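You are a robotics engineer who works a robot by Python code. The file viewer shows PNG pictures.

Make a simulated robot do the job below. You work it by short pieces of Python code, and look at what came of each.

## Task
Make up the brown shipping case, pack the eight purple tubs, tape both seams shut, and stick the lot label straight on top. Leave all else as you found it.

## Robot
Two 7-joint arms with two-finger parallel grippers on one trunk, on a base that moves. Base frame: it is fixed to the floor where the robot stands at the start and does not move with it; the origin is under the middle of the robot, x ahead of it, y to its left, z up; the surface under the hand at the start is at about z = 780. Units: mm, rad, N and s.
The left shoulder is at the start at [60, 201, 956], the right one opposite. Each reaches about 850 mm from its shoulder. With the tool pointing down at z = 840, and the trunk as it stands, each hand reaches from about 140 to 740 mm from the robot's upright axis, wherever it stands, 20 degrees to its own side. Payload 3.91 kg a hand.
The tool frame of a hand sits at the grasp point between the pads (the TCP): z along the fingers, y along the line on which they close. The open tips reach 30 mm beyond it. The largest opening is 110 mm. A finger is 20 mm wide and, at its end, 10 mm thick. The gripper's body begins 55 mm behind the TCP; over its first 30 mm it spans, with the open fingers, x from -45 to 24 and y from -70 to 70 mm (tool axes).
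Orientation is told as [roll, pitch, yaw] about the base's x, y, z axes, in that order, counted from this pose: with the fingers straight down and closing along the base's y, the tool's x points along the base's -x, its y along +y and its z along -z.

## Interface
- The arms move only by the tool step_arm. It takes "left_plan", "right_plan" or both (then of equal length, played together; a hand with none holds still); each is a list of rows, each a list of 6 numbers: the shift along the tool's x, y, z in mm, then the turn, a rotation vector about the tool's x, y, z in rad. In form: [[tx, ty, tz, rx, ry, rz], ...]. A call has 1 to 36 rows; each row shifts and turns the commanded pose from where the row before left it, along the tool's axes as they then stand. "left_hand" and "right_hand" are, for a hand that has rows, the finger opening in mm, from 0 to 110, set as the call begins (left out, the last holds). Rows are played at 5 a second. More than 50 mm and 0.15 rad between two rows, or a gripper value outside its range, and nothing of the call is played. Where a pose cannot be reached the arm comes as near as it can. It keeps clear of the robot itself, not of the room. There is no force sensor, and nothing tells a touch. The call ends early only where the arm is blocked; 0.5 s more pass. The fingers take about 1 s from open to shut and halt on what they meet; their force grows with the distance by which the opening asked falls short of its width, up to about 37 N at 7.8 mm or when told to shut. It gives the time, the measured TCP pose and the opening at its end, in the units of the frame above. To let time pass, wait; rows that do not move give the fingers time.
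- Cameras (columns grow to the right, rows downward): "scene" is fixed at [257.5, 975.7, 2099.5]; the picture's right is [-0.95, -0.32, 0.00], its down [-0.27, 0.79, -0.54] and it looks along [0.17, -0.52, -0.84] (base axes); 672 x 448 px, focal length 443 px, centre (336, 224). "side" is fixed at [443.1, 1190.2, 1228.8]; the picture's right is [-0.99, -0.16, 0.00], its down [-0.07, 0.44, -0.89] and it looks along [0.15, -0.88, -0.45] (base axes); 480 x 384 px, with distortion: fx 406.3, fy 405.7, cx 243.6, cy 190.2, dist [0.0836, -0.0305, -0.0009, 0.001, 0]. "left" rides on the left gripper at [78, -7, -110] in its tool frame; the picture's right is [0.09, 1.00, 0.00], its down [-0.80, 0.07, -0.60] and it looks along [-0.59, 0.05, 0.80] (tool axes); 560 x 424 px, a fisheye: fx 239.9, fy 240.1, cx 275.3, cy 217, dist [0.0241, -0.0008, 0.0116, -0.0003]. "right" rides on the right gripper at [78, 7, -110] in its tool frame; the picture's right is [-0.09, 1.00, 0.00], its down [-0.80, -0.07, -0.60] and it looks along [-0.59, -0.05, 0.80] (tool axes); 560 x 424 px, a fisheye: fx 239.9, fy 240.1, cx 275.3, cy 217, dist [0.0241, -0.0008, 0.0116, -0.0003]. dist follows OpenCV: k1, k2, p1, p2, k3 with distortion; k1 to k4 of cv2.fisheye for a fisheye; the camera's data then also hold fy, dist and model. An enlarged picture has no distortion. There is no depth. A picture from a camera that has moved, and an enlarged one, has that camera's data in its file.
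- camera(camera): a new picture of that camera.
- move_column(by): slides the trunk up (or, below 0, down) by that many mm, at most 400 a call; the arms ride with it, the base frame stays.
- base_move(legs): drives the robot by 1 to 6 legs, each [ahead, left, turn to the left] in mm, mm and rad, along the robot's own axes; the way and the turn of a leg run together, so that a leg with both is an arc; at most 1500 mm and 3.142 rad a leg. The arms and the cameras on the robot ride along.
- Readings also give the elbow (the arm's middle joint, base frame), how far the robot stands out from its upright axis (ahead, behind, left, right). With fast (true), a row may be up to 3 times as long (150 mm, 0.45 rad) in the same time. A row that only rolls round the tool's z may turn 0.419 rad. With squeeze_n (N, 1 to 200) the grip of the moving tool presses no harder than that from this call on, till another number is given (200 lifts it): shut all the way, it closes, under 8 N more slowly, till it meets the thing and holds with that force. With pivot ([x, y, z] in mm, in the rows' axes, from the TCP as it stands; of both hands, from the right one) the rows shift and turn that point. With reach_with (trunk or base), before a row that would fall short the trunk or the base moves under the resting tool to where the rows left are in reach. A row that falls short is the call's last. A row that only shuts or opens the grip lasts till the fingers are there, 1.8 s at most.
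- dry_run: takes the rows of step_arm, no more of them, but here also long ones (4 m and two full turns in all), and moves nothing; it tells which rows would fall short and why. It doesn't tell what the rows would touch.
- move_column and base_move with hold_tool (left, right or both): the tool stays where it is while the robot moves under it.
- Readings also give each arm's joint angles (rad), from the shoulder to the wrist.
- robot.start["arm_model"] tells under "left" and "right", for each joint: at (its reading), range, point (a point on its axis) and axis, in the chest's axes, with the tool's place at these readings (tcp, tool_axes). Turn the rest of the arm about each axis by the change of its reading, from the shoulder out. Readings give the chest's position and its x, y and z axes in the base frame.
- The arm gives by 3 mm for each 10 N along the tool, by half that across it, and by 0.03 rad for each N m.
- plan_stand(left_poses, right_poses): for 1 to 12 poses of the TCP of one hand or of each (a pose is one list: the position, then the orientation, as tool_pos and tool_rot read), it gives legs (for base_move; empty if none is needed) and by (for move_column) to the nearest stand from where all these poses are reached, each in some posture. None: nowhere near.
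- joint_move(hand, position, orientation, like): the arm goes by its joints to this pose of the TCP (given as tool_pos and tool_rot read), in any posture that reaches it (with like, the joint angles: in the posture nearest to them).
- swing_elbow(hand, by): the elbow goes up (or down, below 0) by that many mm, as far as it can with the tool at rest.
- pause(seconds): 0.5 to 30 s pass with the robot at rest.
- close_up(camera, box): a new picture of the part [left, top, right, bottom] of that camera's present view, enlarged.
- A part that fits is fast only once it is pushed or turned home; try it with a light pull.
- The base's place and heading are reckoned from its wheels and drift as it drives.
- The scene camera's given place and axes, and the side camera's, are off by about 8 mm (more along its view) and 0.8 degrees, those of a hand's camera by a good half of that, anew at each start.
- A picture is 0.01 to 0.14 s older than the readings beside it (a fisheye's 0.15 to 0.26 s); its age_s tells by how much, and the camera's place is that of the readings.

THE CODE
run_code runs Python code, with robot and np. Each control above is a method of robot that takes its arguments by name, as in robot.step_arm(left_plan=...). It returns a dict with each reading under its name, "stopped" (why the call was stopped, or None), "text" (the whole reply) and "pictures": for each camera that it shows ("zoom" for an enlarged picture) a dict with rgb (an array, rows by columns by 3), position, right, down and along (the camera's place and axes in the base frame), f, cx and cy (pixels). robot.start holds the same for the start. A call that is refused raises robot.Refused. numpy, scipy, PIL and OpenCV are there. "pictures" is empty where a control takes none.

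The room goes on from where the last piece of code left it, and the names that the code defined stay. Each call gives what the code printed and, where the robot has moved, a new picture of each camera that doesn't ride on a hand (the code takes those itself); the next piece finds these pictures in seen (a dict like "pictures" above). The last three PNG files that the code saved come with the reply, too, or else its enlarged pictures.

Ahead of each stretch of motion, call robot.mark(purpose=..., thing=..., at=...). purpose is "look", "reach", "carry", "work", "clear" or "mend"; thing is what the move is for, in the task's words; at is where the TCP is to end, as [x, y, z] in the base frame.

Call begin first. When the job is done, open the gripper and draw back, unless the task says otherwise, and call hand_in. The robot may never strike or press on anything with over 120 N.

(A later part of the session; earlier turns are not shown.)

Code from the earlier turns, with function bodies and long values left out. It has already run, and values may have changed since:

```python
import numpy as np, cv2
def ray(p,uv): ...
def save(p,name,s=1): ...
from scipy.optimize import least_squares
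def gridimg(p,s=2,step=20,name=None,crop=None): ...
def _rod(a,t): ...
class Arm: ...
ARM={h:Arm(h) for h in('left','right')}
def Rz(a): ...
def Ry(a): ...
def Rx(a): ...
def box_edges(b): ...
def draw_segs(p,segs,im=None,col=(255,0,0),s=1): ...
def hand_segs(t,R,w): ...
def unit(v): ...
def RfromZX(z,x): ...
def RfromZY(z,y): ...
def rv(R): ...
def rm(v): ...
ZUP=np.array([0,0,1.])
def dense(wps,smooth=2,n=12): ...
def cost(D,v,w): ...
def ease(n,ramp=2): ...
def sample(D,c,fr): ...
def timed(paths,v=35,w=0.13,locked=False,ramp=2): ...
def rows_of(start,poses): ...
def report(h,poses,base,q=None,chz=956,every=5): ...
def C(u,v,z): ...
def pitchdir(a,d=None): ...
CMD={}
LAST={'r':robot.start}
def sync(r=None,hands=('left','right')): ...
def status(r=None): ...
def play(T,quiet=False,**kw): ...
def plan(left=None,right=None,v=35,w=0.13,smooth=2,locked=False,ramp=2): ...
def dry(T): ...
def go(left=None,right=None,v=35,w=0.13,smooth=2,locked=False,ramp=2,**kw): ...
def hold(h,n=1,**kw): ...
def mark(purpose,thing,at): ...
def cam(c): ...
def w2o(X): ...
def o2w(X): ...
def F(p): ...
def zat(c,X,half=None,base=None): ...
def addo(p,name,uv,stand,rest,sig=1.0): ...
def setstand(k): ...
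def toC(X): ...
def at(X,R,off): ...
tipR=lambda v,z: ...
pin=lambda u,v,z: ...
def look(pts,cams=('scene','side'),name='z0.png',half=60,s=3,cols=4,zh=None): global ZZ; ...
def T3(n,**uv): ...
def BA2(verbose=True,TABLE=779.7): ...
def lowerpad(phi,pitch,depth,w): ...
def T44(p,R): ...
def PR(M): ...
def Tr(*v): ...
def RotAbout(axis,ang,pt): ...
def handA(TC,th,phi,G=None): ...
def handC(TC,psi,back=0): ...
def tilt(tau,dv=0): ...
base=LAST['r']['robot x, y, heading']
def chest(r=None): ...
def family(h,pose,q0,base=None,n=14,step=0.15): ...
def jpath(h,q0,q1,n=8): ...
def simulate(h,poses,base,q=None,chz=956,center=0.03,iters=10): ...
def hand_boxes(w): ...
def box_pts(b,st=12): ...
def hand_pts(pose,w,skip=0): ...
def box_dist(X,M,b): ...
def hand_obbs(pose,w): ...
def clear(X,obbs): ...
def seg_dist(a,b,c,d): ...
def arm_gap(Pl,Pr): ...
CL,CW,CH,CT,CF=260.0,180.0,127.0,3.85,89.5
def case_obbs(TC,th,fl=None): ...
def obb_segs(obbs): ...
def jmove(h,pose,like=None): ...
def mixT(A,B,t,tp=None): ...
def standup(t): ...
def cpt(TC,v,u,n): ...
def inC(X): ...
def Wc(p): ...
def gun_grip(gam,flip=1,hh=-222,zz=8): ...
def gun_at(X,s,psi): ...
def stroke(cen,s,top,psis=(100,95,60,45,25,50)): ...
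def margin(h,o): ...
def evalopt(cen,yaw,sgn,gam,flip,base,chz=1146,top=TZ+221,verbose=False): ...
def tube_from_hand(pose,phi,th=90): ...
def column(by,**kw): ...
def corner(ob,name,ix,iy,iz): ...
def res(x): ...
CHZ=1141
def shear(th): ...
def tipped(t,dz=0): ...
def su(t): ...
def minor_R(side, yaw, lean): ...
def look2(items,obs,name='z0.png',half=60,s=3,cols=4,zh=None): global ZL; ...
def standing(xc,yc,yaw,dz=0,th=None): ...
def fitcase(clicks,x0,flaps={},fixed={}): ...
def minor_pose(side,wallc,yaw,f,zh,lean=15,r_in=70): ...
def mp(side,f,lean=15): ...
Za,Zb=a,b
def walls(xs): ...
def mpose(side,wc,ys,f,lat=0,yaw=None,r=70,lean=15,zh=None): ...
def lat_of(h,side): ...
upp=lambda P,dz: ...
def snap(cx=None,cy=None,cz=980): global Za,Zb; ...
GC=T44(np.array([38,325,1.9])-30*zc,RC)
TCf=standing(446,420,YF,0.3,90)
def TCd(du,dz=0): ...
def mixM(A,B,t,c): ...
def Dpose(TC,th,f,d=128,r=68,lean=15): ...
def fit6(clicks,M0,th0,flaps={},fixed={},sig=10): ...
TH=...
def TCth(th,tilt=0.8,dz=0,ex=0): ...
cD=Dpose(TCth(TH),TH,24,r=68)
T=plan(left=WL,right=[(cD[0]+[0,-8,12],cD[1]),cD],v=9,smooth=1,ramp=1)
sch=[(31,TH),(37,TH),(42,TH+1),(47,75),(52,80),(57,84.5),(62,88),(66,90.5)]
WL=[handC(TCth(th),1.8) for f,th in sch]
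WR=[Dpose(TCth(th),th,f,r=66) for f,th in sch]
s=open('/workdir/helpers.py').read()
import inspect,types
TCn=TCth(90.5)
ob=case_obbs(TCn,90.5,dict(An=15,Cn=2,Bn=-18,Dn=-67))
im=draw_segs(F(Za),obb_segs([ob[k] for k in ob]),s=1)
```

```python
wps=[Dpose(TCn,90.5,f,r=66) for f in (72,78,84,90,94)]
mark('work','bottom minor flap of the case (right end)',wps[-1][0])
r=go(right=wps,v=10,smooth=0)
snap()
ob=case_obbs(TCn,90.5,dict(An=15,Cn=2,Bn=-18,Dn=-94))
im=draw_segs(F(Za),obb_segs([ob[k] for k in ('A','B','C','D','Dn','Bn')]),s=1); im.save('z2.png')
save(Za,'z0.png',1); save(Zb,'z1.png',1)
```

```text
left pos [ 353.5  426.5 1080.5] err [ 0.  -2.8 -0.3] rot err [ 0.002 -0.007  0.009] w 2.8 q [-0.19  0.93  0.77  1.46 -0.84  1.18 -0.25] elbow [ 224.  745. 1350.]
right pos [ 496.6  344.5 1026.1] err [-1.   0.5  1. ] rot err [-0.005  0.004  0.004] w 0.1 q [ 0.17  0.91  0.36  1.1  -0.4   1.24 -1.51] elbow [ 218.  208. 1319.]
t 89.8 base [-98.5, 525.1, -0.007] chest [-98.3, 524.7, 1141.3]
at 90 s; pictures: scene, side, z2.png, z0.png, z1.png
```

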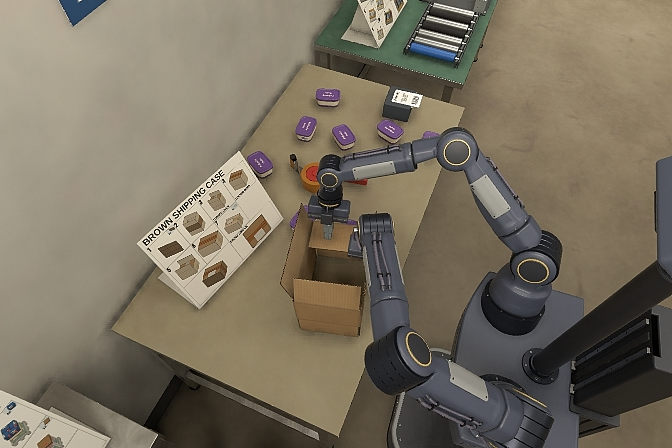

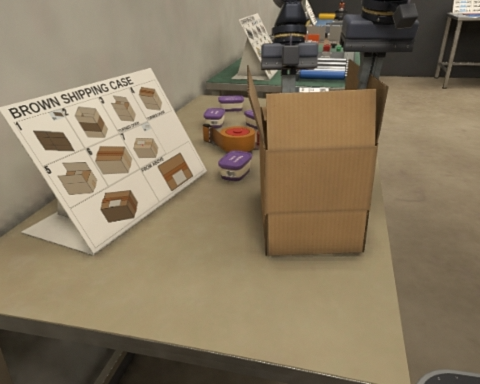

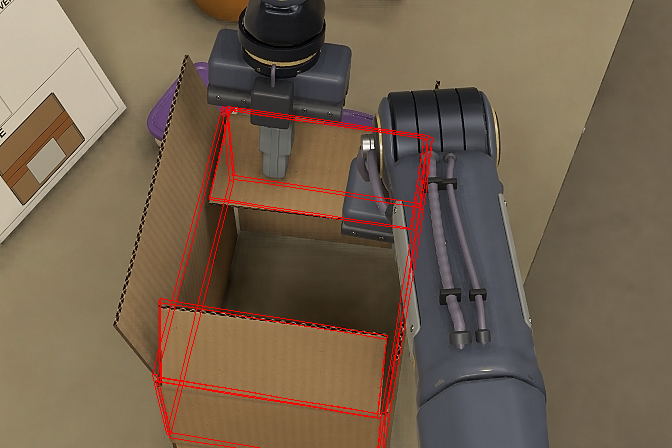

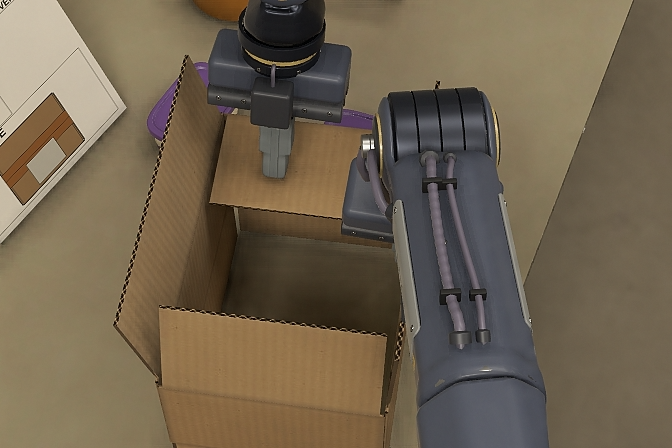

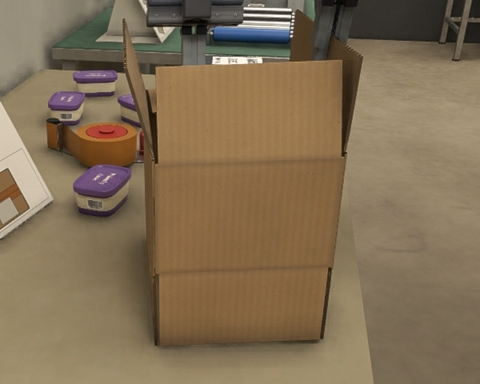

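```python
def tip_on(hinge,e,f,r,R,t=0.0,hw=10):
    """fingertips (tool x +-hw, end at z=30) on the outer face of a flap; hinge on the outer face; e inward; f fold angle"""
    f=np.radians(f); e=unit(e); n=-e*np.cos(f)+ZUP*np.sin(f); d=ZUP*np.cos(f)+e*np.sin(f)
    sup=hw*abs(R[:,0]@n)
    return (np.array(hinge,float)+r*d+(t+sup)*n-30*R[:,2],R)
ob=case_obbs(TCn,90.5,dict(An=15,Cn=2,Bn=-18,Dn=-94))
cB0=corner(ob,'B',0,1,0); cB1=corner(ob,'B',0,0,0); cD0=corner(ob,'D',0,0,0); cD1=corner(ob,'D',0,1,0)
print(cB0,cB1,cD0,cD1,corner(ob,'B',0,1,1))
eW=unit((cB1-cB0)*[1,1,0]); eL=np.cross(ZUP,eW)   # eW: near->far, eL: right->left
def hB(d): return cB0+(cB1-cB0)*d/180+eL*0.5
def hD(d): return cD0+(cD1-cD0)*d/180
def RB(lean): a=np.radians(lean); return RfromZX(-ZUP*np.cos(a)-eL*np.sin(a),eL)
def RD(lean): a=np.radians(lean); return RfromZX(-ZUP*np.cos(a)+eL*np.sin(a),-eL)
print(tip_on(hD(128),eL,94,66,RD(15),3.85)[0],CMD['right'][0])
p0,R0=CMD['left']
up=(p0-52*R0[:,2],R0)
pre=tip_on(hB(118),-eL,6,68,RB(15),3.85)
wps=[up,(pre[0]+[-20,-25,50],RB(15)),(pre[0]+[0,8,28],RB(15)),pre]+[tip_on(hB(118),-eL,f,68,RB(15),3.85) for f in (18,30,42,54,66,78,86,94)]
for w_ in wps: print(w_[0].round(1))
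T=plan(left=wps,v=25,smooth=1)
o=simulate('left',T['left'],base,LAST['r']['left_joint angles'],CHZ)
oR=simulate('right',[CMD['right']],base,LAST['r']['right_joint angles'],CHZ)
for P,x in zip(T['left'],o):
    X=hand_pts(P,40)
    print(P[0].round(),x[0].round(2),round(x[1],1),'gap',round(arm_gap(x[3],oR[0][3])),'hand',round(clear(X,hand_obbs(CMD['right'],0))),{k:round(box_dist(X,*ob[k])) for k in('An','Bn','Cn')})
```

```text
[341.968 535.071 995.292] [519.974 561.674 992.779] [378.153 277.601 995.292] [556.159 304.204 992.779] [341.399 538.878 995.293]
[ 496.078  354.446 1024.967] [ 497.633  344.042 1025.098]
[ 351.3  438.1 1132. ]
[ 436.6  541.6 1141.6]
[ 456.6  574.6 1119.6]
[ 456.6  566.6 1091.6]
[ 458.8  551.4 1091.1]
[ 461.1  536.4 1087. ]
[ 463.1  522.5 1079.4]
[ 464.9  510.6 1068.6]
[ 466.3  501.4 1055.2]
[ 467.1  495.8 1041. ]
[ 467.4  494.  1033.1]
[ 467.5  493.1 1025. ]
[ 353.  431. 1089.] [-0.2   0.92  0.76  1.45 -0.8   1.2  -0.28] 0.0 gap 215 hand 90 {'An': 159, 'Bn': 67, 'Cn': 18}
[ 353.  433. 1104.] [-0.21  0.89  0.75  1.43 -0.77  1.22 -0.3 ] 0.0 gap 220 hand 95 {'An': 166, 'Bn': 67, 'Cn': 18}
[ 358.  443. 1121.] [-0.2   0.85  0.75  1.41 -0.73  1.25 -0.34] 0.0 gap 234 hand 101 {'An': 167, 'Bn': 62, 'Cn': 11}
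[ 370.  460. 1132.] [-0.16  0.82  0.74  1.39 -0.7   1.26 -0.41] 0.0 gap 253 hand 107 {'An': 156, 'Bn': 51, 'Cn': 11}
[ 384.  478. 1136.] [-0.12  0.81  0.73  1.37 -0.68  1.27 -0.47] 0.0 gap 271 hand 113 {'An': 141, 'Bn': 39, 'Cn': 16}
[ 399.  496. 1137.] [-0.08  0.8   0.72  1.35 -0.65  1.27 -0.54] 0.0 gap 288 hand 124 {'An': 125, 'Bn': 30, 'Cn': 29}
[ 414.  514. 1139.] [-0.05  0.79  0.71  1.32 -0.63  1.27 -0.6 ] 0.0 gap 306 hand 137 {'An': 109, 'Bn': 27, 'Cn': 45}
[ 428.  533. 1137.] [-0.01  0.79  0.69  1.29 -0.61  1.27 -0.67] 0.0 gap 322 hand 153 {'An': 92, 'Bn': 27, 'Cn': 59}
[ 442.  551. 1135.] [ 0.02  0.8   0.68  1.26 -0.59  1.28 -0.73] 0.0 gap 338 hand 168 {'An': 76, 'Bn': 29, 'Cn': 75}
[ 452.  567. 1121.] [ 0.05  0.81  0.66  1.25 -0.59  1.26 -0.78] 0.0 gap 347 hand 182 {'An': 61, 'Bn': 26, 'Cn': 85}
[ 457.  569. 1100.] [ 0.06  0.83  0.63  1.27 -0.59  1.21 -0.79] 0.0 gap 343 hand 184 {'An': 52, 'Bn': 20, 'Cn': 86}
[ 459.  550. 1090.] [ 0.01  0.87  0.6   1.25 -0.59  1.19 -0.77] 0.0 gap 322 hand 165 {'An': 48, 'Bn': -1, 'Cn': 82}
[ 462.  528. 1083.] [-0.04  0.91  0.58  1.22 -0.6   1.18 -0.74] 0.0 gap 299 hand 142 {'An': 45, 'Bn': -2, 'Cn': 74}
[ 465.  511. 1068.] [-0.08  0.95  0.56  1.19 -0.6   1.15 -0.73] 0.0 gap 279 hand 121 {'An': 41, 'Bn': 2, 'Cn': 65}
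[ 467.  498. 1048.] [-0.1   0.99  0.53  1.19 -0.61  1.11 -0.72] 0.0 gap 264 hand 104 {'An': 29, 'Bn': 8, 'Cn': 60}
[ 467.  494. 1033.] [-0.11  1.02  0.51  1.19 -0.61  1.08 -0.71] 0.0 gap 259 hand 97 {'An': 24, 'Bn': 2, 'Cn': 60}
[ 468.  493. 1025.] [-0.11  1.03  0.49  1.2  -0.6   1.06 -0.72] 0.0 gap 258 hand 96 {'An': 22, 'Bn': -1, 'Cn': 60}
at 90 s; pictures: none, as the robot has not moved
```

```python
pre=tip_on(hB(118),-eL,8,62,RB(15),3.85)
wps=[(pre[0]+[-20,-25,50],RB(15)),(pre[0]+[0,6,26],RB(15)),pre]+[tip_on(hB(118),-eL,f,60,RB(15),3.85) for f in (18,30,42,54,66,78,86,94)]
D1=dense([CMD['left'],up]+wps[:3],1)
T1=timed({'left':D1},28,0.13)['left']
T1=[CMD['left']]*2+T1
mark('reach','bottom minor flap of the case (left end)',pre[0])
r=play({'left':T1},left_hand=40)
snap(); save(Za,'z0.png',1); save(Zb,'z1.png',1)
ob=case_obbs(TCn,90.5,dict(An=15,Cn=10,Bn=-18,Dn=-94))
im=draw_segs(F(Za),obb_segs([ob[k] for k in ('A','B','C','D','Dn','Bn')]),s=1); im.save('z2.png')
```

```text
left pos [ 457.2  562.3 1086. ] err [ 0.4 -2.6  0.2] rot err [ 0.001  0.002 -0.001] w 39.4 q [ 0.15  0.91  0.83  1.29 -0.77  1.25 -0.69] elbow [ 227.  833. 1318.]
right pos [ 497.4  345.9 1025.5] err [-0.2  1.9  0.4] rot err [-0.002  0.002  0.005] w 0.1 q [ 0.17  0.91  0.36  1.11 -0.4   1.23 -1.51] elbow [ 218.  208. 1319.]
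t 93.4 base [-98.5, 525.2, -0.007] chest [-99.1, 524.4, 1139.9]
at 93 s; pictures: scene, side, z0.png, z1.png, z2.png
```

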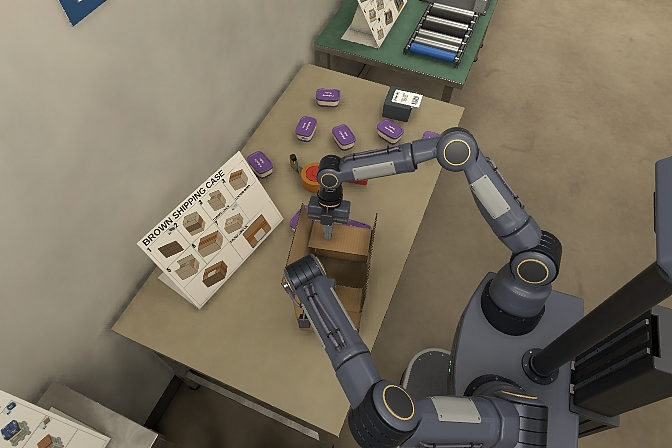

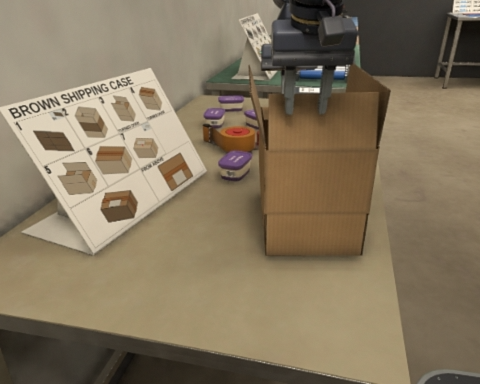

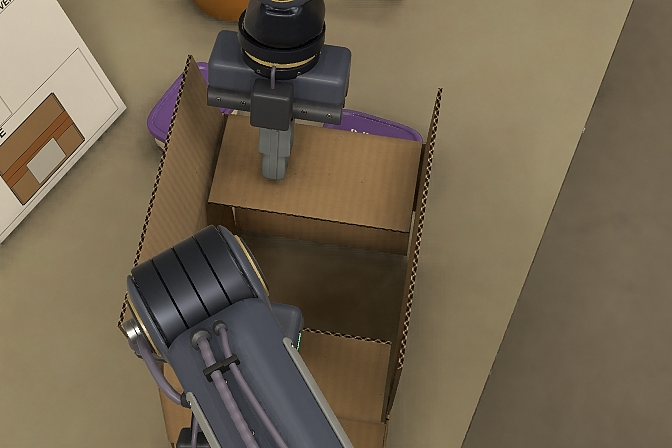

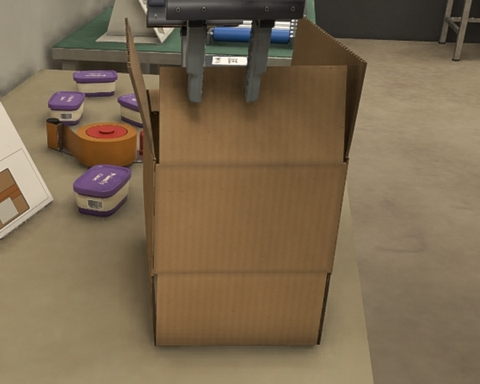

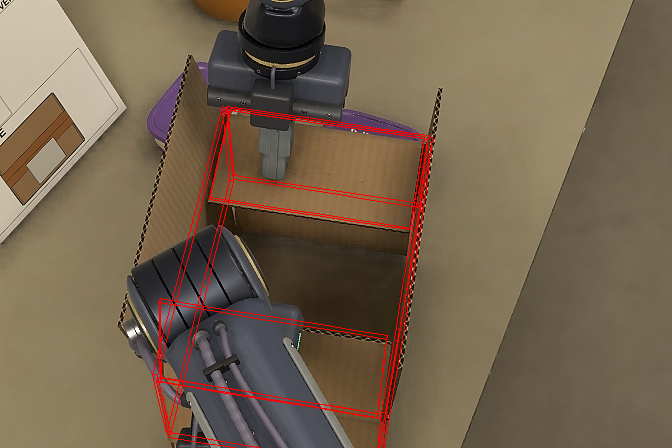

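```python
wl=[tip_on(hB(118),-eL,f,60,RB(15),3.85) for f in (18,30,42,54,66,78,86,94)]
TL=timed({'left':dense([CMD['left']]+wl,0)},14,0.13)['left']
TR=[CMD['right']]*len(TL)
fs=(102,110,118,124)
wl2=[tip_on(hB(118),-eL,f,60,RB(15),3.85) for f in fs]; wr2=[tip_on(hD(128),eL,f,57,RD(15),3.85) for f in fs]
T2=timed({'left':dense([wl[-1]]+wl2,0),'right':dense([CMD['right']]+wr2,0)},10,0.13,ramp=1)
mark('work','bottom minor flaps of the case',wl2[-1][0])
r=play({'left':TL+T2['left'],'right':TR+T2['right']})
snap(); save(Za,'z0.png',1); save(Zb,'z1.png',1)
ob=case_obbs(TCn,90.5,dict(An=15,Cn=10,Bn=-124,Dn=-124))
im=draw_segs(F(Za),obb_segs([ob[k] for k in ('A','B','C','D','Dn','Bn')]),s=1); im.save('z2.png')
```

```text
left pos [466.7 502.  997.9] err [ 1.  -3.2 -0.6] rot err [-0.    -0.    -0.004] w 39.4 q [ 0.05  1.11  0.74  1.24 -0.87  1.1  -0.6 ] elbow [ 264.  787. 1273.]
right pos [ 495.3  343.  1001.4] err [-2.7  1.1  1.3] rot err [-0.004 -0.001  0.005] w 0.1 q [ 0.19  0.93  0.35  1.13 -0.41  1.18 -1.52] elbow [ 223.  203. 1310.]
t 96.5 base [-98.5, 525.1, -0.007] chest [-99.5, 524.2, 1139.4]
at 97 s; pictures: scene, side, z0.png, z1.png, z2.png
```

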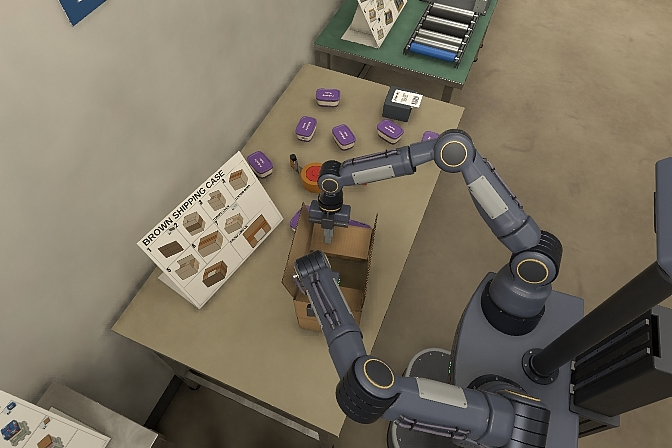

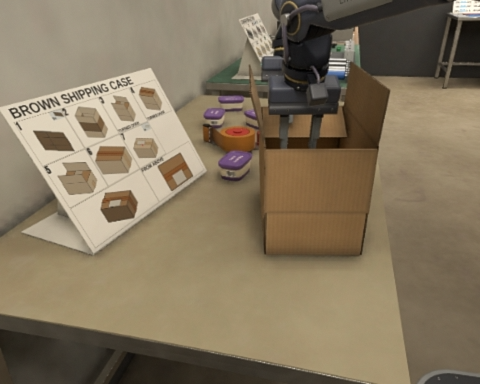

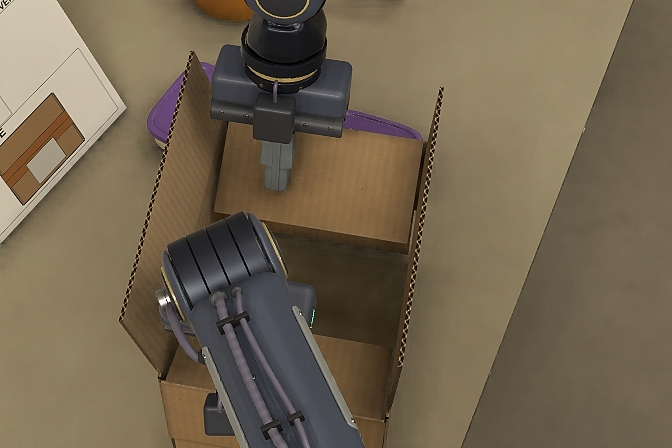

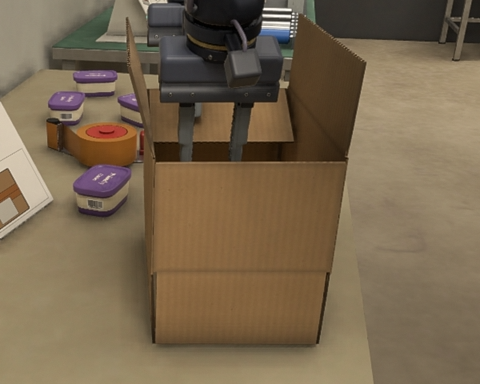

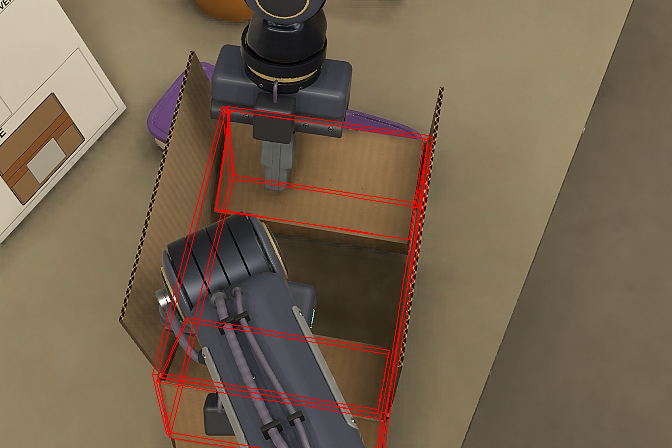

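```python
for f,lean in ((140,13),(150,11),(155,10)):
    ob=case_obbs(TCn,90.5,dict(An=13,Cn=8,Bn=-f,Dn=-f))
    for h,P,w in (('left',tip_on(hB(118),-eL,f,62,RB(lean),3.85),40),('right',tip_on(hD(126),eL,f,60,RD(lean),3.85),0)):
        X=hand_pts(P,w); print(f,h,P[0].round(),{k:round(box_dist(X,*ob[k])) for k in('A','An','B','Bn','D','Dn','Cn')})
print(LAST['r']['left_joint angles'],ARM['left'].lim,ARM['right'].lim)
```

```text
140 left [465. 511. 984.] {'A': 26, 'An': 10, 'B': 28, 'Bn': -1, 'D': 196, 'Dn': 144, 'Cn': 62}
140 right [497. 337. 985.] {'A': 37, 'An': 3, 'B': 197, 'Bn': 145, 'D': 28, 'Dn': 0, 'Cn': 70}
150 left [464. 517. 976.] {'A': 26, 'An': 9, 'B': 21, 'Bn': -1, 'D': 197, 'Dn': 163, 'Cn': 61}
150 right [497. 332. 978.] {'A': 30, 'An': 2, 'B': 198, 'Bn': 164, 'D': 21, 'Dn': 0, 'Cn': 69}
155 left [463. 520. 973.] {'A': 26, 'An': 9, 'B': 18, 'Bn': -1, 'D': 199, 'Dn': 174, 'Cn': 61}
155 right [498. 328. 974.] {'A': 28, 'An': 1, 'B': 199, 'Bn': 174, 'D': 18, 'Dn': 0, 'Cn': 69}
[0.047, 1.112, 0.742, 1.244, -0.871, 1.1, -0.602] [[-2.251  2.251]
 [-1.466  2.059]
 [-2.566  2.566]
 [ 0.035  2.653]
 [-2.862  2.862]
 [-2.007  2.007]
 [-3.002  3.002]] [[-2.251  2.251]
 [-1.466  2.059]
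 [-2.566  2.566]
 [ 0.035  2.653]
 [-2.862  2.862]
 [-2.007  2.007]
 [-3.002  3.002]]
at 97 s; pictures: none, as the robot has not moved
```

```python
def finger_pts(w):
    return np.concatenate([box_pts(b,5) for b in hand_boxes(w)[:4]])
def touch(hinge,e,f,r,R,w=0,t=3.85,L=89.5):
    f=np.radians(f); e=unit(e); n=-e*np.cos(f)+ZUP*np.sin(f); d=ZUP*np.cos(f)+e*np.sin(f)
    X=(finger_pts(w)-[0,0,30])@R.T
    m=(X@d+r<=L+1)
    return (np.array(hinge,float)+r*d+(t-(X[m]@n).min())*n-30*R[:,2],R)
ob=case_obbs(TCn,90.5,dict(An=13,Cn=8,Bn=-88,Dn=-88))
mC=(corner(ob,'C',0,0,0)+corner(ob,'C',0,1,0))/2; mA=(corner(ob,'A',0,0,0)+corner(ob,'A',0,1,0))/2
print(mC,mA)
def Rlean(side,ly,lx):
    """ly: wrist leans to its own end; lx: wrist leans to far side (+)"""
    s=1 if side=='left' else -1
    z=-(ZUP+s*eL*np.tan(np.radians(ly))+eW*np.tan(np.radians(lx)))
    return RfromZX(z,s*eL)
def Lmaj(f,r=64,ly=22,lx=-15,s=42): return touch(mC+s*eL,eW,f,r,Rlean('left',ly,lx))
def Rmaj(f,r=64,ly=22,lx=0,s=-12): return touch(mA+s*eL,-eW,f,r,Rlean('right',ly,lx))
ql,qr=LAST['r']['left_joint angles'],LAST['r']['right_joint angles']
fs=(-25,-13,0,15,30,45,60,75,90)
PL=[Lmaj(f) for f in fs]; PRr=[Rmaj(f) for f in fs]
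oL=simulate('left',[x for x in dense([CMD['left']]+PL,0,4)],base,ql,CHZ)[4::4]; oR=simulate('right',dense([CMD['right']]+PRr,0,4),base,qr,CHZ)[4::4]
for f,a,b,x,y in zip(fs,PL,PRr,oL,oR):
    print(f,a[0].round(),x[0].round(2),round(x[1],1),'|',b[0].round(),y[0].round(2),round(y[1],1),'gap',round(arm_gap(x[3],y[3])),round(clear(hand_pts(a,0),hand_obbs(b,0))))
```

```text
[360.116 406.344 999.292] [538.122 432.947 996.779]
-25 [ 297.  450. 1074.] [-0.2   0.65  0.64  1.95 -1.02  0.68  0.01] 0.0 | [ 597.  418. 1069.] [-0.14  1.53  0.35  0.03 -0.34  1.92 -1.67] 97.1 gap 186 204
-13 [ 313.  453. 1085.] [-0.2   0.64  0.63  1.89 -0.95  0.7  -0.09] 0.0 | [ 580.  416. 1081.] [-0.07  1.32  0.35  0.17 -0.3   1.72 -1.58] 0.0 gap 210 173
0 [ 331.  455. 1090.] [-0.19  0.64  0.6   1.84 -0.89  0.71 -0.17] 0.0 | [ 560.  413. 1089.] [-0.02  1.15  0.33  0.5  -0.26  1.57 -1.53] 0.0 gap 236 139
15 [ 348.  458. 1092.] [-0.19  0.66  0.57  1.79 -0.85  0.71 -0.25] 0.0 | [ 539.  410. 1090.] [ 0.    1.04  0.32  0.71 -0.23  1.47 -1.52] 0.0 gap 248 108
30 [ 365.  461. 1088.] [-0.19  0.68  0.54  1.74 -0.83  0.71 -0.31] 0.0 | [ 522.  407. 1087.] [ 0.02  0.97  0.31  0.85 -0.22  1.4  -1.51] 0.0 gap 251 86
45 [ 382.  463. 1080.] [-0.2   0.71  0.5   1.7  -0.81  0.69 -0.36] 0.0 | [ 506.  405. 1079.] [ 0.04  0.92  0.31  0.97 -0.21  1.33 -1.51] 0.0 gap 251 74
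60 [ 395.  465. 1067.] [-0.2   0.75  0.46  1.67 -0.79  0.66 -0.4 ] 0.0 | [ 493.  403. 1067.] [ 0.07  0.89  0.3   1.07 -0.21  1.27 -1.51] 0.0 gap 249 59
75 [ 404.  466. 1050.] [-0.21  0.78  0.42  1.66 -0.79  0.63 -0.42] 0.0 | [ 483.  401. 1051.] [ 0.09  0.87  0.3   1.15 -0.21  1.21 -1.51] 0.0 gap 247 55
90 [ 408.  467. 1036.] [-0.22  0.8   0.38  1.65 -0.79  0.59 -0.43] 0.0 | [ 478.  401. 1032.] [ 0.1   0.88  0.3   1.19 -0.22  1.16 -1.52] 0.0 gap 246 49
at 97 s; pictures: none, as the robot has not moved
```

```python
def lxR(f): return float(np.interp(f,[0,60],[-16,-2]))
def RmajF(f,r=66): return Rmaj(f,r=r,ly=np.interp(f,[0,60],[16,22]),lx=lxR(f))
def LmajF(f,r=66): return Lmaj(f,r=r,ly=np.interp(f,[0,60],[16,22]),lx=np.interp(f,[0,60],[-8,-14]))
ofL=[tip_on(hB(118),-eL,f,r,RB(l),3.85) for f,r,l in((132,60,14),(140,61,13),(147,62,11.5),(153,62,10))]
ofR=[tip_on(hD(d),eL,f,r,RD(l),3.85) for f,r,l,d in((132,58,14,127),(140,59,13,126),(147,60,11.5,125),(153,60,10,124))]
bkL=[tip_on(hB(118),-eL,f,60,RB(l),3.85) for f,l in((140,12),(120,14),(100,15))]
bkR=[tip_on(hD(124),eL,f,58,RD(l),3.85) for f,l in((140,12),(120,14),(100,15))]
preL=LmajF(-19); preR=RmajF(-23)
def upz(P,dz,dxy=(0,0)): return (P[0]+[dxy[0],dxy[1],dz],P[1])
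viaL=[(np.array([440,492,1100.]),RB(15)),(np.array([365,470,1140.]),preL[1]),upz(preL,50,(4,0)),preL]
viaR=[(np.array([490,350,1085.]),RD(15)),(np.array([520,385,1136.]),preR[1]),upz(preR,50,(-4,0)),preR]
Ta=timed({'left':dense([CMD['left']]+ofL,0),'right':dense([CMD['right']]+ofR,0)},9,0.13,ramp=1)
Tb=timed({'left':dense([ofL[-1]]+bkL+viaL,1),'right':dense([ofR[-1]]+bkR+viaR,1)},26,0.13)
TT={h:Ta[h]+[Ta[h][-1]]+Tb[h] for h in Ta}
oL=simulate('left',TT['left'],base,ql,CHZ); oR=simulate('right',TT['right'],base,qr,CHZ)
ob=case_obbs(TCn,90.5,dict(An=14,Cn=8,Bn=-88,Dn=-88))
for a,b,x,y in zip(TT['left'],TT['right'],oL,oR):
    Xa,Xb=hand_pts(a,40),hand_pts(b,0)
    print(a[0].round(),round(x[1],1),round(box_dist(Xa,*ob['Cn'])),'|',b[0].round(),y[0].round(2),round(y[1],1),round(box_dist(Xb,*ob['An'])),'gap',round(arm_gap(x[3],y[3])),round(clear(Xa,hand_obbs(b,0))))
```

```text
[466. 507. 995.] 0.0 63 | [498. 341. 997.] [ 0.19  0.95  0.34  1.12 -0.41  1.18 -1.53] 0.0 5 gap 271 112
[465. 509. 989.] 0.0 62 | [497. 339. 990.] [ 0.19  0.96  0.33  1.13 -0.42  1.16 -1.52] 0.0 4 gap 270 114
[465. 512. 982.] 0.0 61 | [497. 336. 984.] [ 0.18  0.96  0.32  1.13 -0.43  1.15 -1.52] 0.0 4 gap 268 118
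[464. 516. 977.] 0.0 61 | [496. 332. 978.] [ 0.17  0.96  0.3   1.14 -0.45  1.13 -1.51] 0.0 4 gap 264 121
[464. 518. 974.] 0.0 61 | [496. 330. 976.] [ 0.17  0.96  0.28  1.15 -0.46  1.12 -1.5 ] 0.0 4 gap 263 124
[464. 518. 974.] 0.0 61 | [496. 330. 976.] [ 0.17  0.96  0.28  1.15 -0.45  1.12 -1.51] 0.0 4 gap 263 124
[464. 514. 981.] 0.0 61 | [495. 334. 982.] [ 0.17  0.95  0.29  1.15 -0.44  1.13 -1.51] 0.0 5 gap 263 118
[466. 507. 995.] 0.0 63 | [494. 340. 996.] [ 0.17  0.94  0.31  1.14 -0.41  1.16 -1.52] 0.0 8 gap 262 108
[ 465.  501. 1019.] 0.0 65 | [ 493.  346. 1018.] [ 0.16  0.91  0.33  1.13 -0.38  1.2  -1.52] 0.0 14 gap 262 101
[ 459.  498. 1043.] 0.0 61 | [ 492.  347. 1041.] [ 0.15  0.88  0.33  1.11 -0.36  1.25 -1.52] 0.0 20 gap 260 98
[ 451.  496. 1066.] 0.0 59 | [ 491.  349. 1064.] [ 0.13  0.85  0.34  1.09 -0.35  1.3  -1.51] 0.0 35 gap 258 95
[ 439.  492. 1086.] 0.0 60 | [ 496.  355. 1085.] [ 0.12  0.82  0.35  1.09 -0.35  1.28 -1.5 ] 0.0 55 gap 251 88
[ 424.  487. 1105.] 0.0 51 | [ 502.  364. 1105.] [ 0.1   0.79  0.35  1.1  -0.35  1.25 -1.5 ] 0.0 51 gap 245 79
[ 405.  482. 1119.] 0.0 35 | [ 513.  376. 1121.] [ 0.08  0.76  0.36  1.11 -0.35  1.18 -1.49] 0.0 41 gap 237 76
[ 383.  475. 1129.] 0.0 18 | [ 531.  388. 1127.] [ 0.05  0.8   0.36  1.05 -0.36  1.16 -1.49] 0.0 24 gap 232 83
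[ 361.  468. 1135.] 0.0 12 | [ 550.  400. 1129.] [ 0.02  0.85  0.36  0.97 -0.37  1.16 -1.49] 0.0 17 gap 228 96
[ 338.  460. 1136.] 0.0 21 | [ 570.  410. 1124.] [-0.01  0.93  0.35  0.84 -0.38  1.2  -1.5 ] 0.0 9 gap 222 116
[ 318.  452. 1127.] 0.0 10 | [ 587.  418. 1110.] [-0.03  1.01  0.34  0.74 -0.38  1.22 -1.52] 0.0 15 gap 215 141
[ 307.  449. 1107.] 0.0 -2 | [ 595.  422. 1092.] [-0.03  1.06  0.33  0.71 -0.38  1.2  -1.53] 0.0 15 gap 212 157
[ 306.  449. 1091.] 0.0 -1 | [ 597.  422. 1076.] [-0.02  1.07  0.33  0.73 -0.38  1.17 -1.53] 0.0 12 gap 214 159
[ 305.  449. 1083.] 0.0 -1 | [ 597.  422. 1069.] [-0.02  1.08  0.32  0.73 -0.38  1.16 -1.54] 0.0 11 gap 215 161
at 97 s; pictures: none, as the robot has not moved
```

```python
bkL=[tip_on(hB(118),-eL,f,r,RB(l),3.85) for f,l,r in((140,12,60),(120,14,60),(100,15,58))]+[(np.array([458,496,1046.]),RB(15))]
bkR=[tip_on(hD(124),eL,f,r,RD(l),3.85) for f,l,r in((140,12,58),(120,14,58),(100,15,57))]+[(np.array([492,348,1046.]),RD(15))]
Tb=timed({'left':dense([ofL[-1]]+bkL,1),'right':dense([ofR[-1]]+bkR,1)},20,0.13,ramp=1)
TT={h:Ta[h]+[Ta[h][-1]]*2+Tb[h] for h in Ta}
mark('work','bottom minor flaps of the case',ofL[-1][0])
r=play(TT)
snap(); save(Za,'z0.png',1); save(Zb,'z1.png',1)
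ob=case_obbs(TCn,90.5,dict(An=15,Cn=10,Bn=-90,Dn=-90))
im=draw_segs(F(Zb),obb_segs([ob[k] for k in ('Dn','Bn')]),s=2); im.save('z2.png')
```

```text
left pos [ 458.5  490.8 1046. ] err [ 0.5 -5.2  0. ] rot err [ 0.005 -0.001 -0.003] w 39.7 q [ 0.01  1.05  0.78  1.24 -0.85  1.18 -0.57] elbow [ 256.  784. 1299.]
right pos [ 490.9  347.3 1044.9] err [-1.1 -0.7 -1.1] rot err [-0.002 -0.     0.005] w 0.1 q [ 0.16  0.87  0.36  1.12 -0.38  1.25 -1.5 ] elbow [ 210.  207. 1332.]
t 99.3 base [-98.5, 525.2, -0.007] chest [-99.1, 524.4, 1141.8]
at 99 s; pictures: scene, side, z0.png, z1.png, z2.png
```

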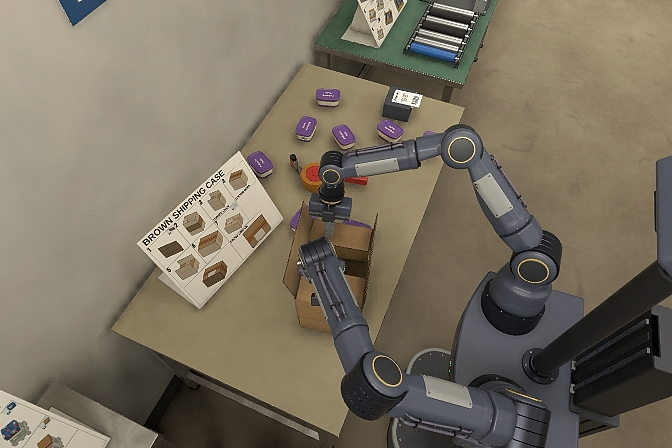

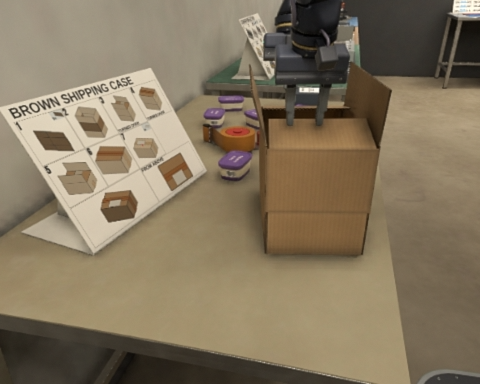

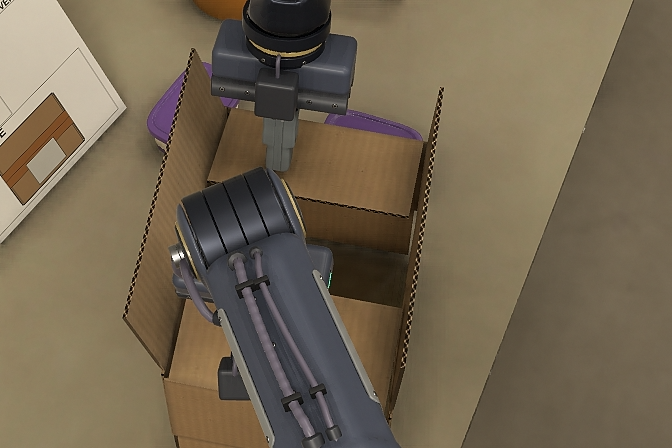

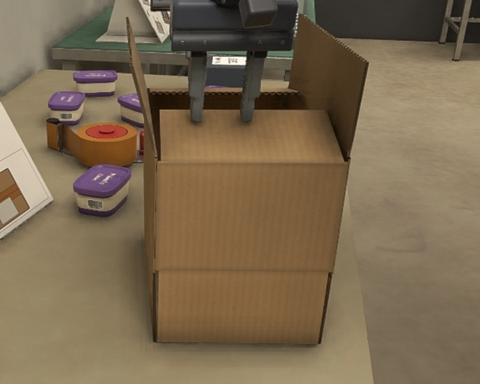

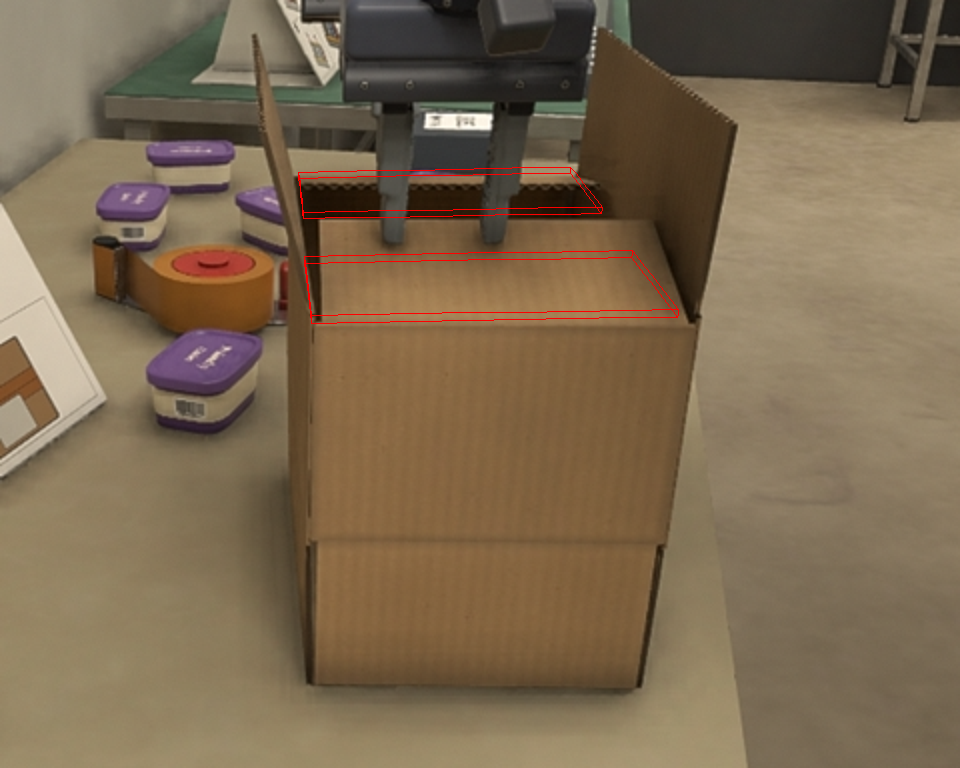

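```python
cl=cam('left'); cr=cam('right')
save(cl,'z0.png',2); save(cr,'z1.png',2)
pz=zat('side',[450,480,1010],half=60); save(pz,'z2.png',2)
print(pz['f'],Zb['f'],Za['f'])
```

```text
1633.6 701.7 1487.2
at 99 s; pictures: z0.png, z1.png, z2.png
```

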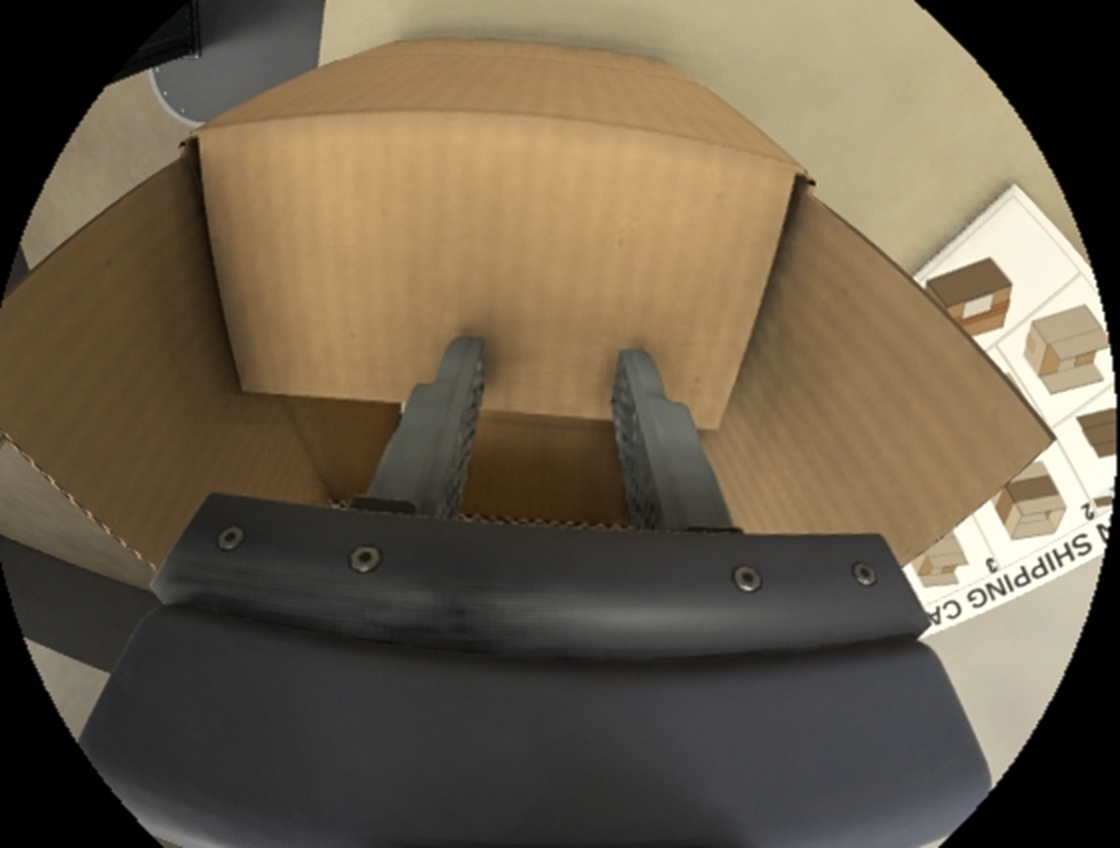

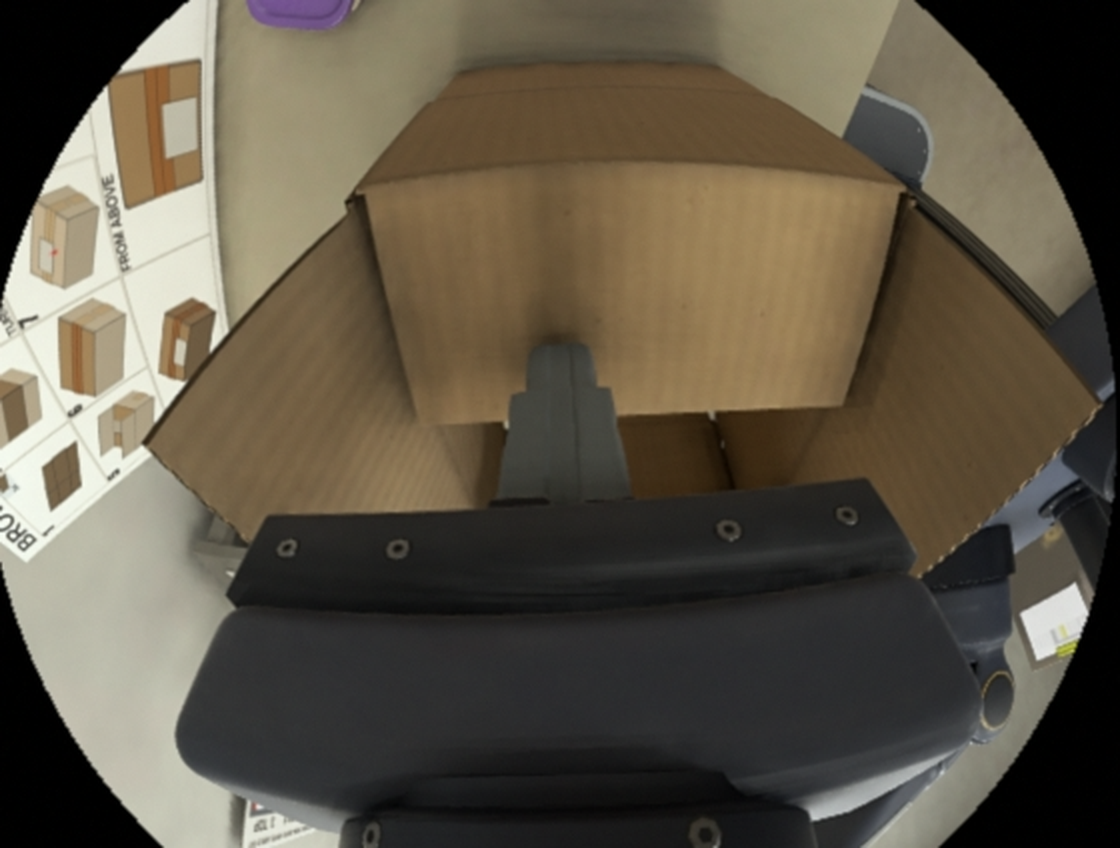

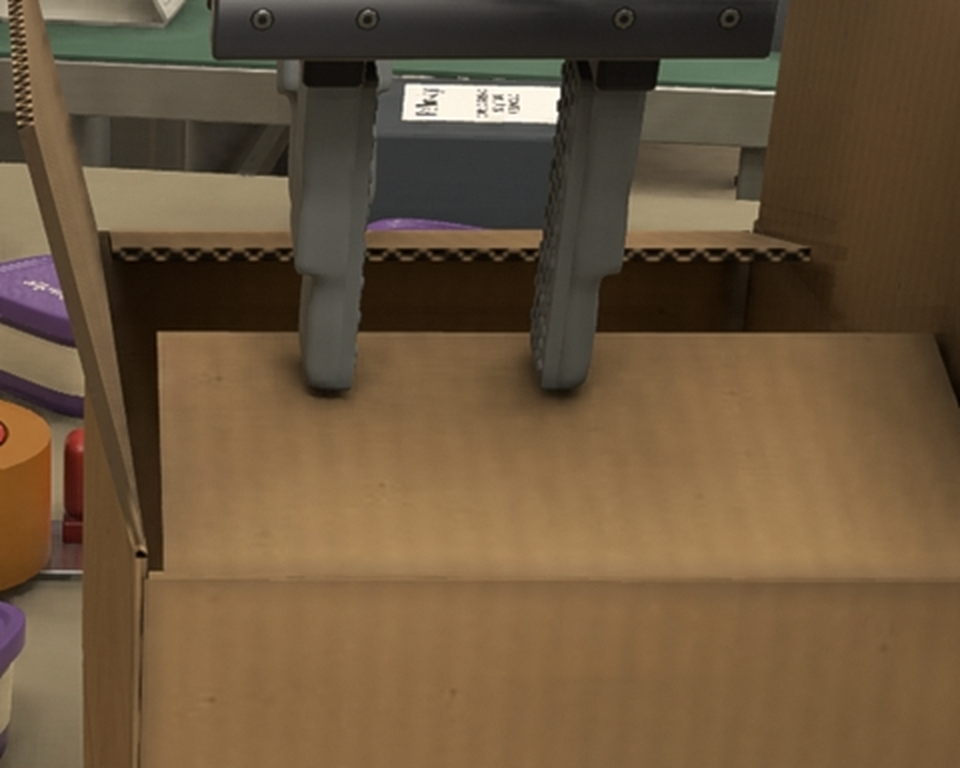

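```python
def case_pts(x):
    """x: xc,yc,yaw,th,tilt_w,zc,An,Cn,Bn,Dn,Lm ; upper part of a standing case"""
    xc,yc,yaw,th,tl,zc,aA,aC,aB,aD,Lm=x
    R=Rz(np.radians(yaw))@Ry(np.radians(tl)); c=np.array([xc,yc,zc]); s=R[:,1]; z=R[:,2]
    w=R@np.array([np.sin(np.radians(th)),-np.cos(np.radians(th)),0]); nW=R[:,0]; nS=np.cross(z,w); P={}
    for nm,sg,a in(('A',1,aA),('C',-1,aC)):
        a=np.radians(a); d=z*np.cos(a)+sg*nW*np.sin(a); n=sg*nW*np.cos(a)-z*np.sin(a)
        for e,se in(('B',1),('D',-1)):
            h=c+sg*90*w+se*130*s
            P[nm+e+'_hin']=h; P[nm+e+'_tip_in']=h+89.5*d; P[nm+e+'_tip_out']=h+89.5*d+3.85*n
    for nm,se,a in(('B',1,aB),('D',-1,aD)):
        a=np.radians(a); d=z*np.cos(a)-se*nS*np.sin(a); n=se*nS*np.cos(a)+z*np.sin(a)
        for e,sg in(('A',1),('C',-1)):
            h=c+sg*86.5*w+se*130*s-3.85*z
            P[nm+e+'_root_out']=h+3.85*n; P[nm+e+'_tip_out']=h+Lm*d+3.85*n
    return P
def fitc(obs,x0,sig=(20,20,5,3,1,3,10,10,20,20,5)):
    x0=np.array(x0,float)
    def res(x):
        P=case_pts(x); r=[]
        for p,n,uv in obs:
            o,d=ray(p,uv); v=P[n]-o; r+=list(v-d*(v@d))
        return np.concatenate([r,(x-x0)/np.array(sig)])
    s=least_squares(res,x0); rr=res(s.x)[:3*len(obs)].reshape(-1,3)
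    print('fit',s.x.round(1)); print([(o[1],round(float(np.linalg.norm(e)),1)) for o,e in zip(obs,rr)]); return s.x
FL,FR,FS,FA,FB=F(cl),F(cr),F(pz),F(Za),F(Zb)
h2=lambda u,v:((u+0.5)/2-0.5,(v+0.5)/2-0.5)
obs=[(FL,'BC_tip_out',h2(242,390)),(FL,'BA_tip_out',h2(722,430)),(FL,'BC_root_out',h2(199,133)),(FL,'BA_root_out',h2(797,173)),(FL,'AB_tip_in',h2(1052,437)),
 (FR,'DA_tip_out',h2(418,425)),(FR,'DC_tip_out',h2(843,405)),(FR,'DA_root_out',h2(364,191)),(FR,'DC_root_out',h2(902,188)),(FR,'AD_tip_in',h2(150,441)),(FR,'CD_tip_in',h2(1094,406)),
 (FS,'BA_tip_out',h2(159,333)),(FS,'BC_tip_out',h2(935,335)),(FS,'BA_root_out',h2(162,572)),(FS,'DC_tip_out',h2(810,248)),(FS,'DA_tip_out',h2(115,248)),(FS,'AB_tip_in',h2(33,123)),
 (FA,'DC_tip_out',(409,215)),(FA,'DA_tip_out',(206,181)),(FA,'AD_tip_in',(194,49)),(FA,'AB_tip_in',(126,318)),(FA,'CD_tip_in',(439,88)),(FA,'CB_tip_in',(400,367))]
XC=fitc(obs,[449,420,8,90.5,0.8,997.5,14,8,76,76,86])
```

```text
fit [446.3 420.7   9.   88.2   0.1 996.3  14.8   2.2  75.7  79.2  87.6]
[('BC_tip_out', 1.0), ('BA_tip_out', 0.3), ('BC_root_out', 2.4), ('BA_root_out', 2.0), ('AB_tip_in', 2.2), ('DA_tip_out', 0.6), ('DC_tip_out', 1.5), ('DA_root_out', 2.8), ('DC_root_out', 3.2), ('AD_tip_in', 3.2), ('CD_tip_in', 2.6), ('BA_tip_out', 0.4), ('BC_tip_out', 0.2), ('BA_root_out', 2.7), ('DC_tip_out', 0.6), ('DA_tip_out', 0.3), ('AB_tip_in', 2.6), ('DC_tip_out', 0.3), ('DA_tip_out', 2.2), ('AD_tip_in', 3.1), ('AB_tip_in', 4.7), ('CD_tip_in', 3.0), ('CB_tip_in', 4.7)]
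at 99 s; pictures: none, as the robot has not moved
```

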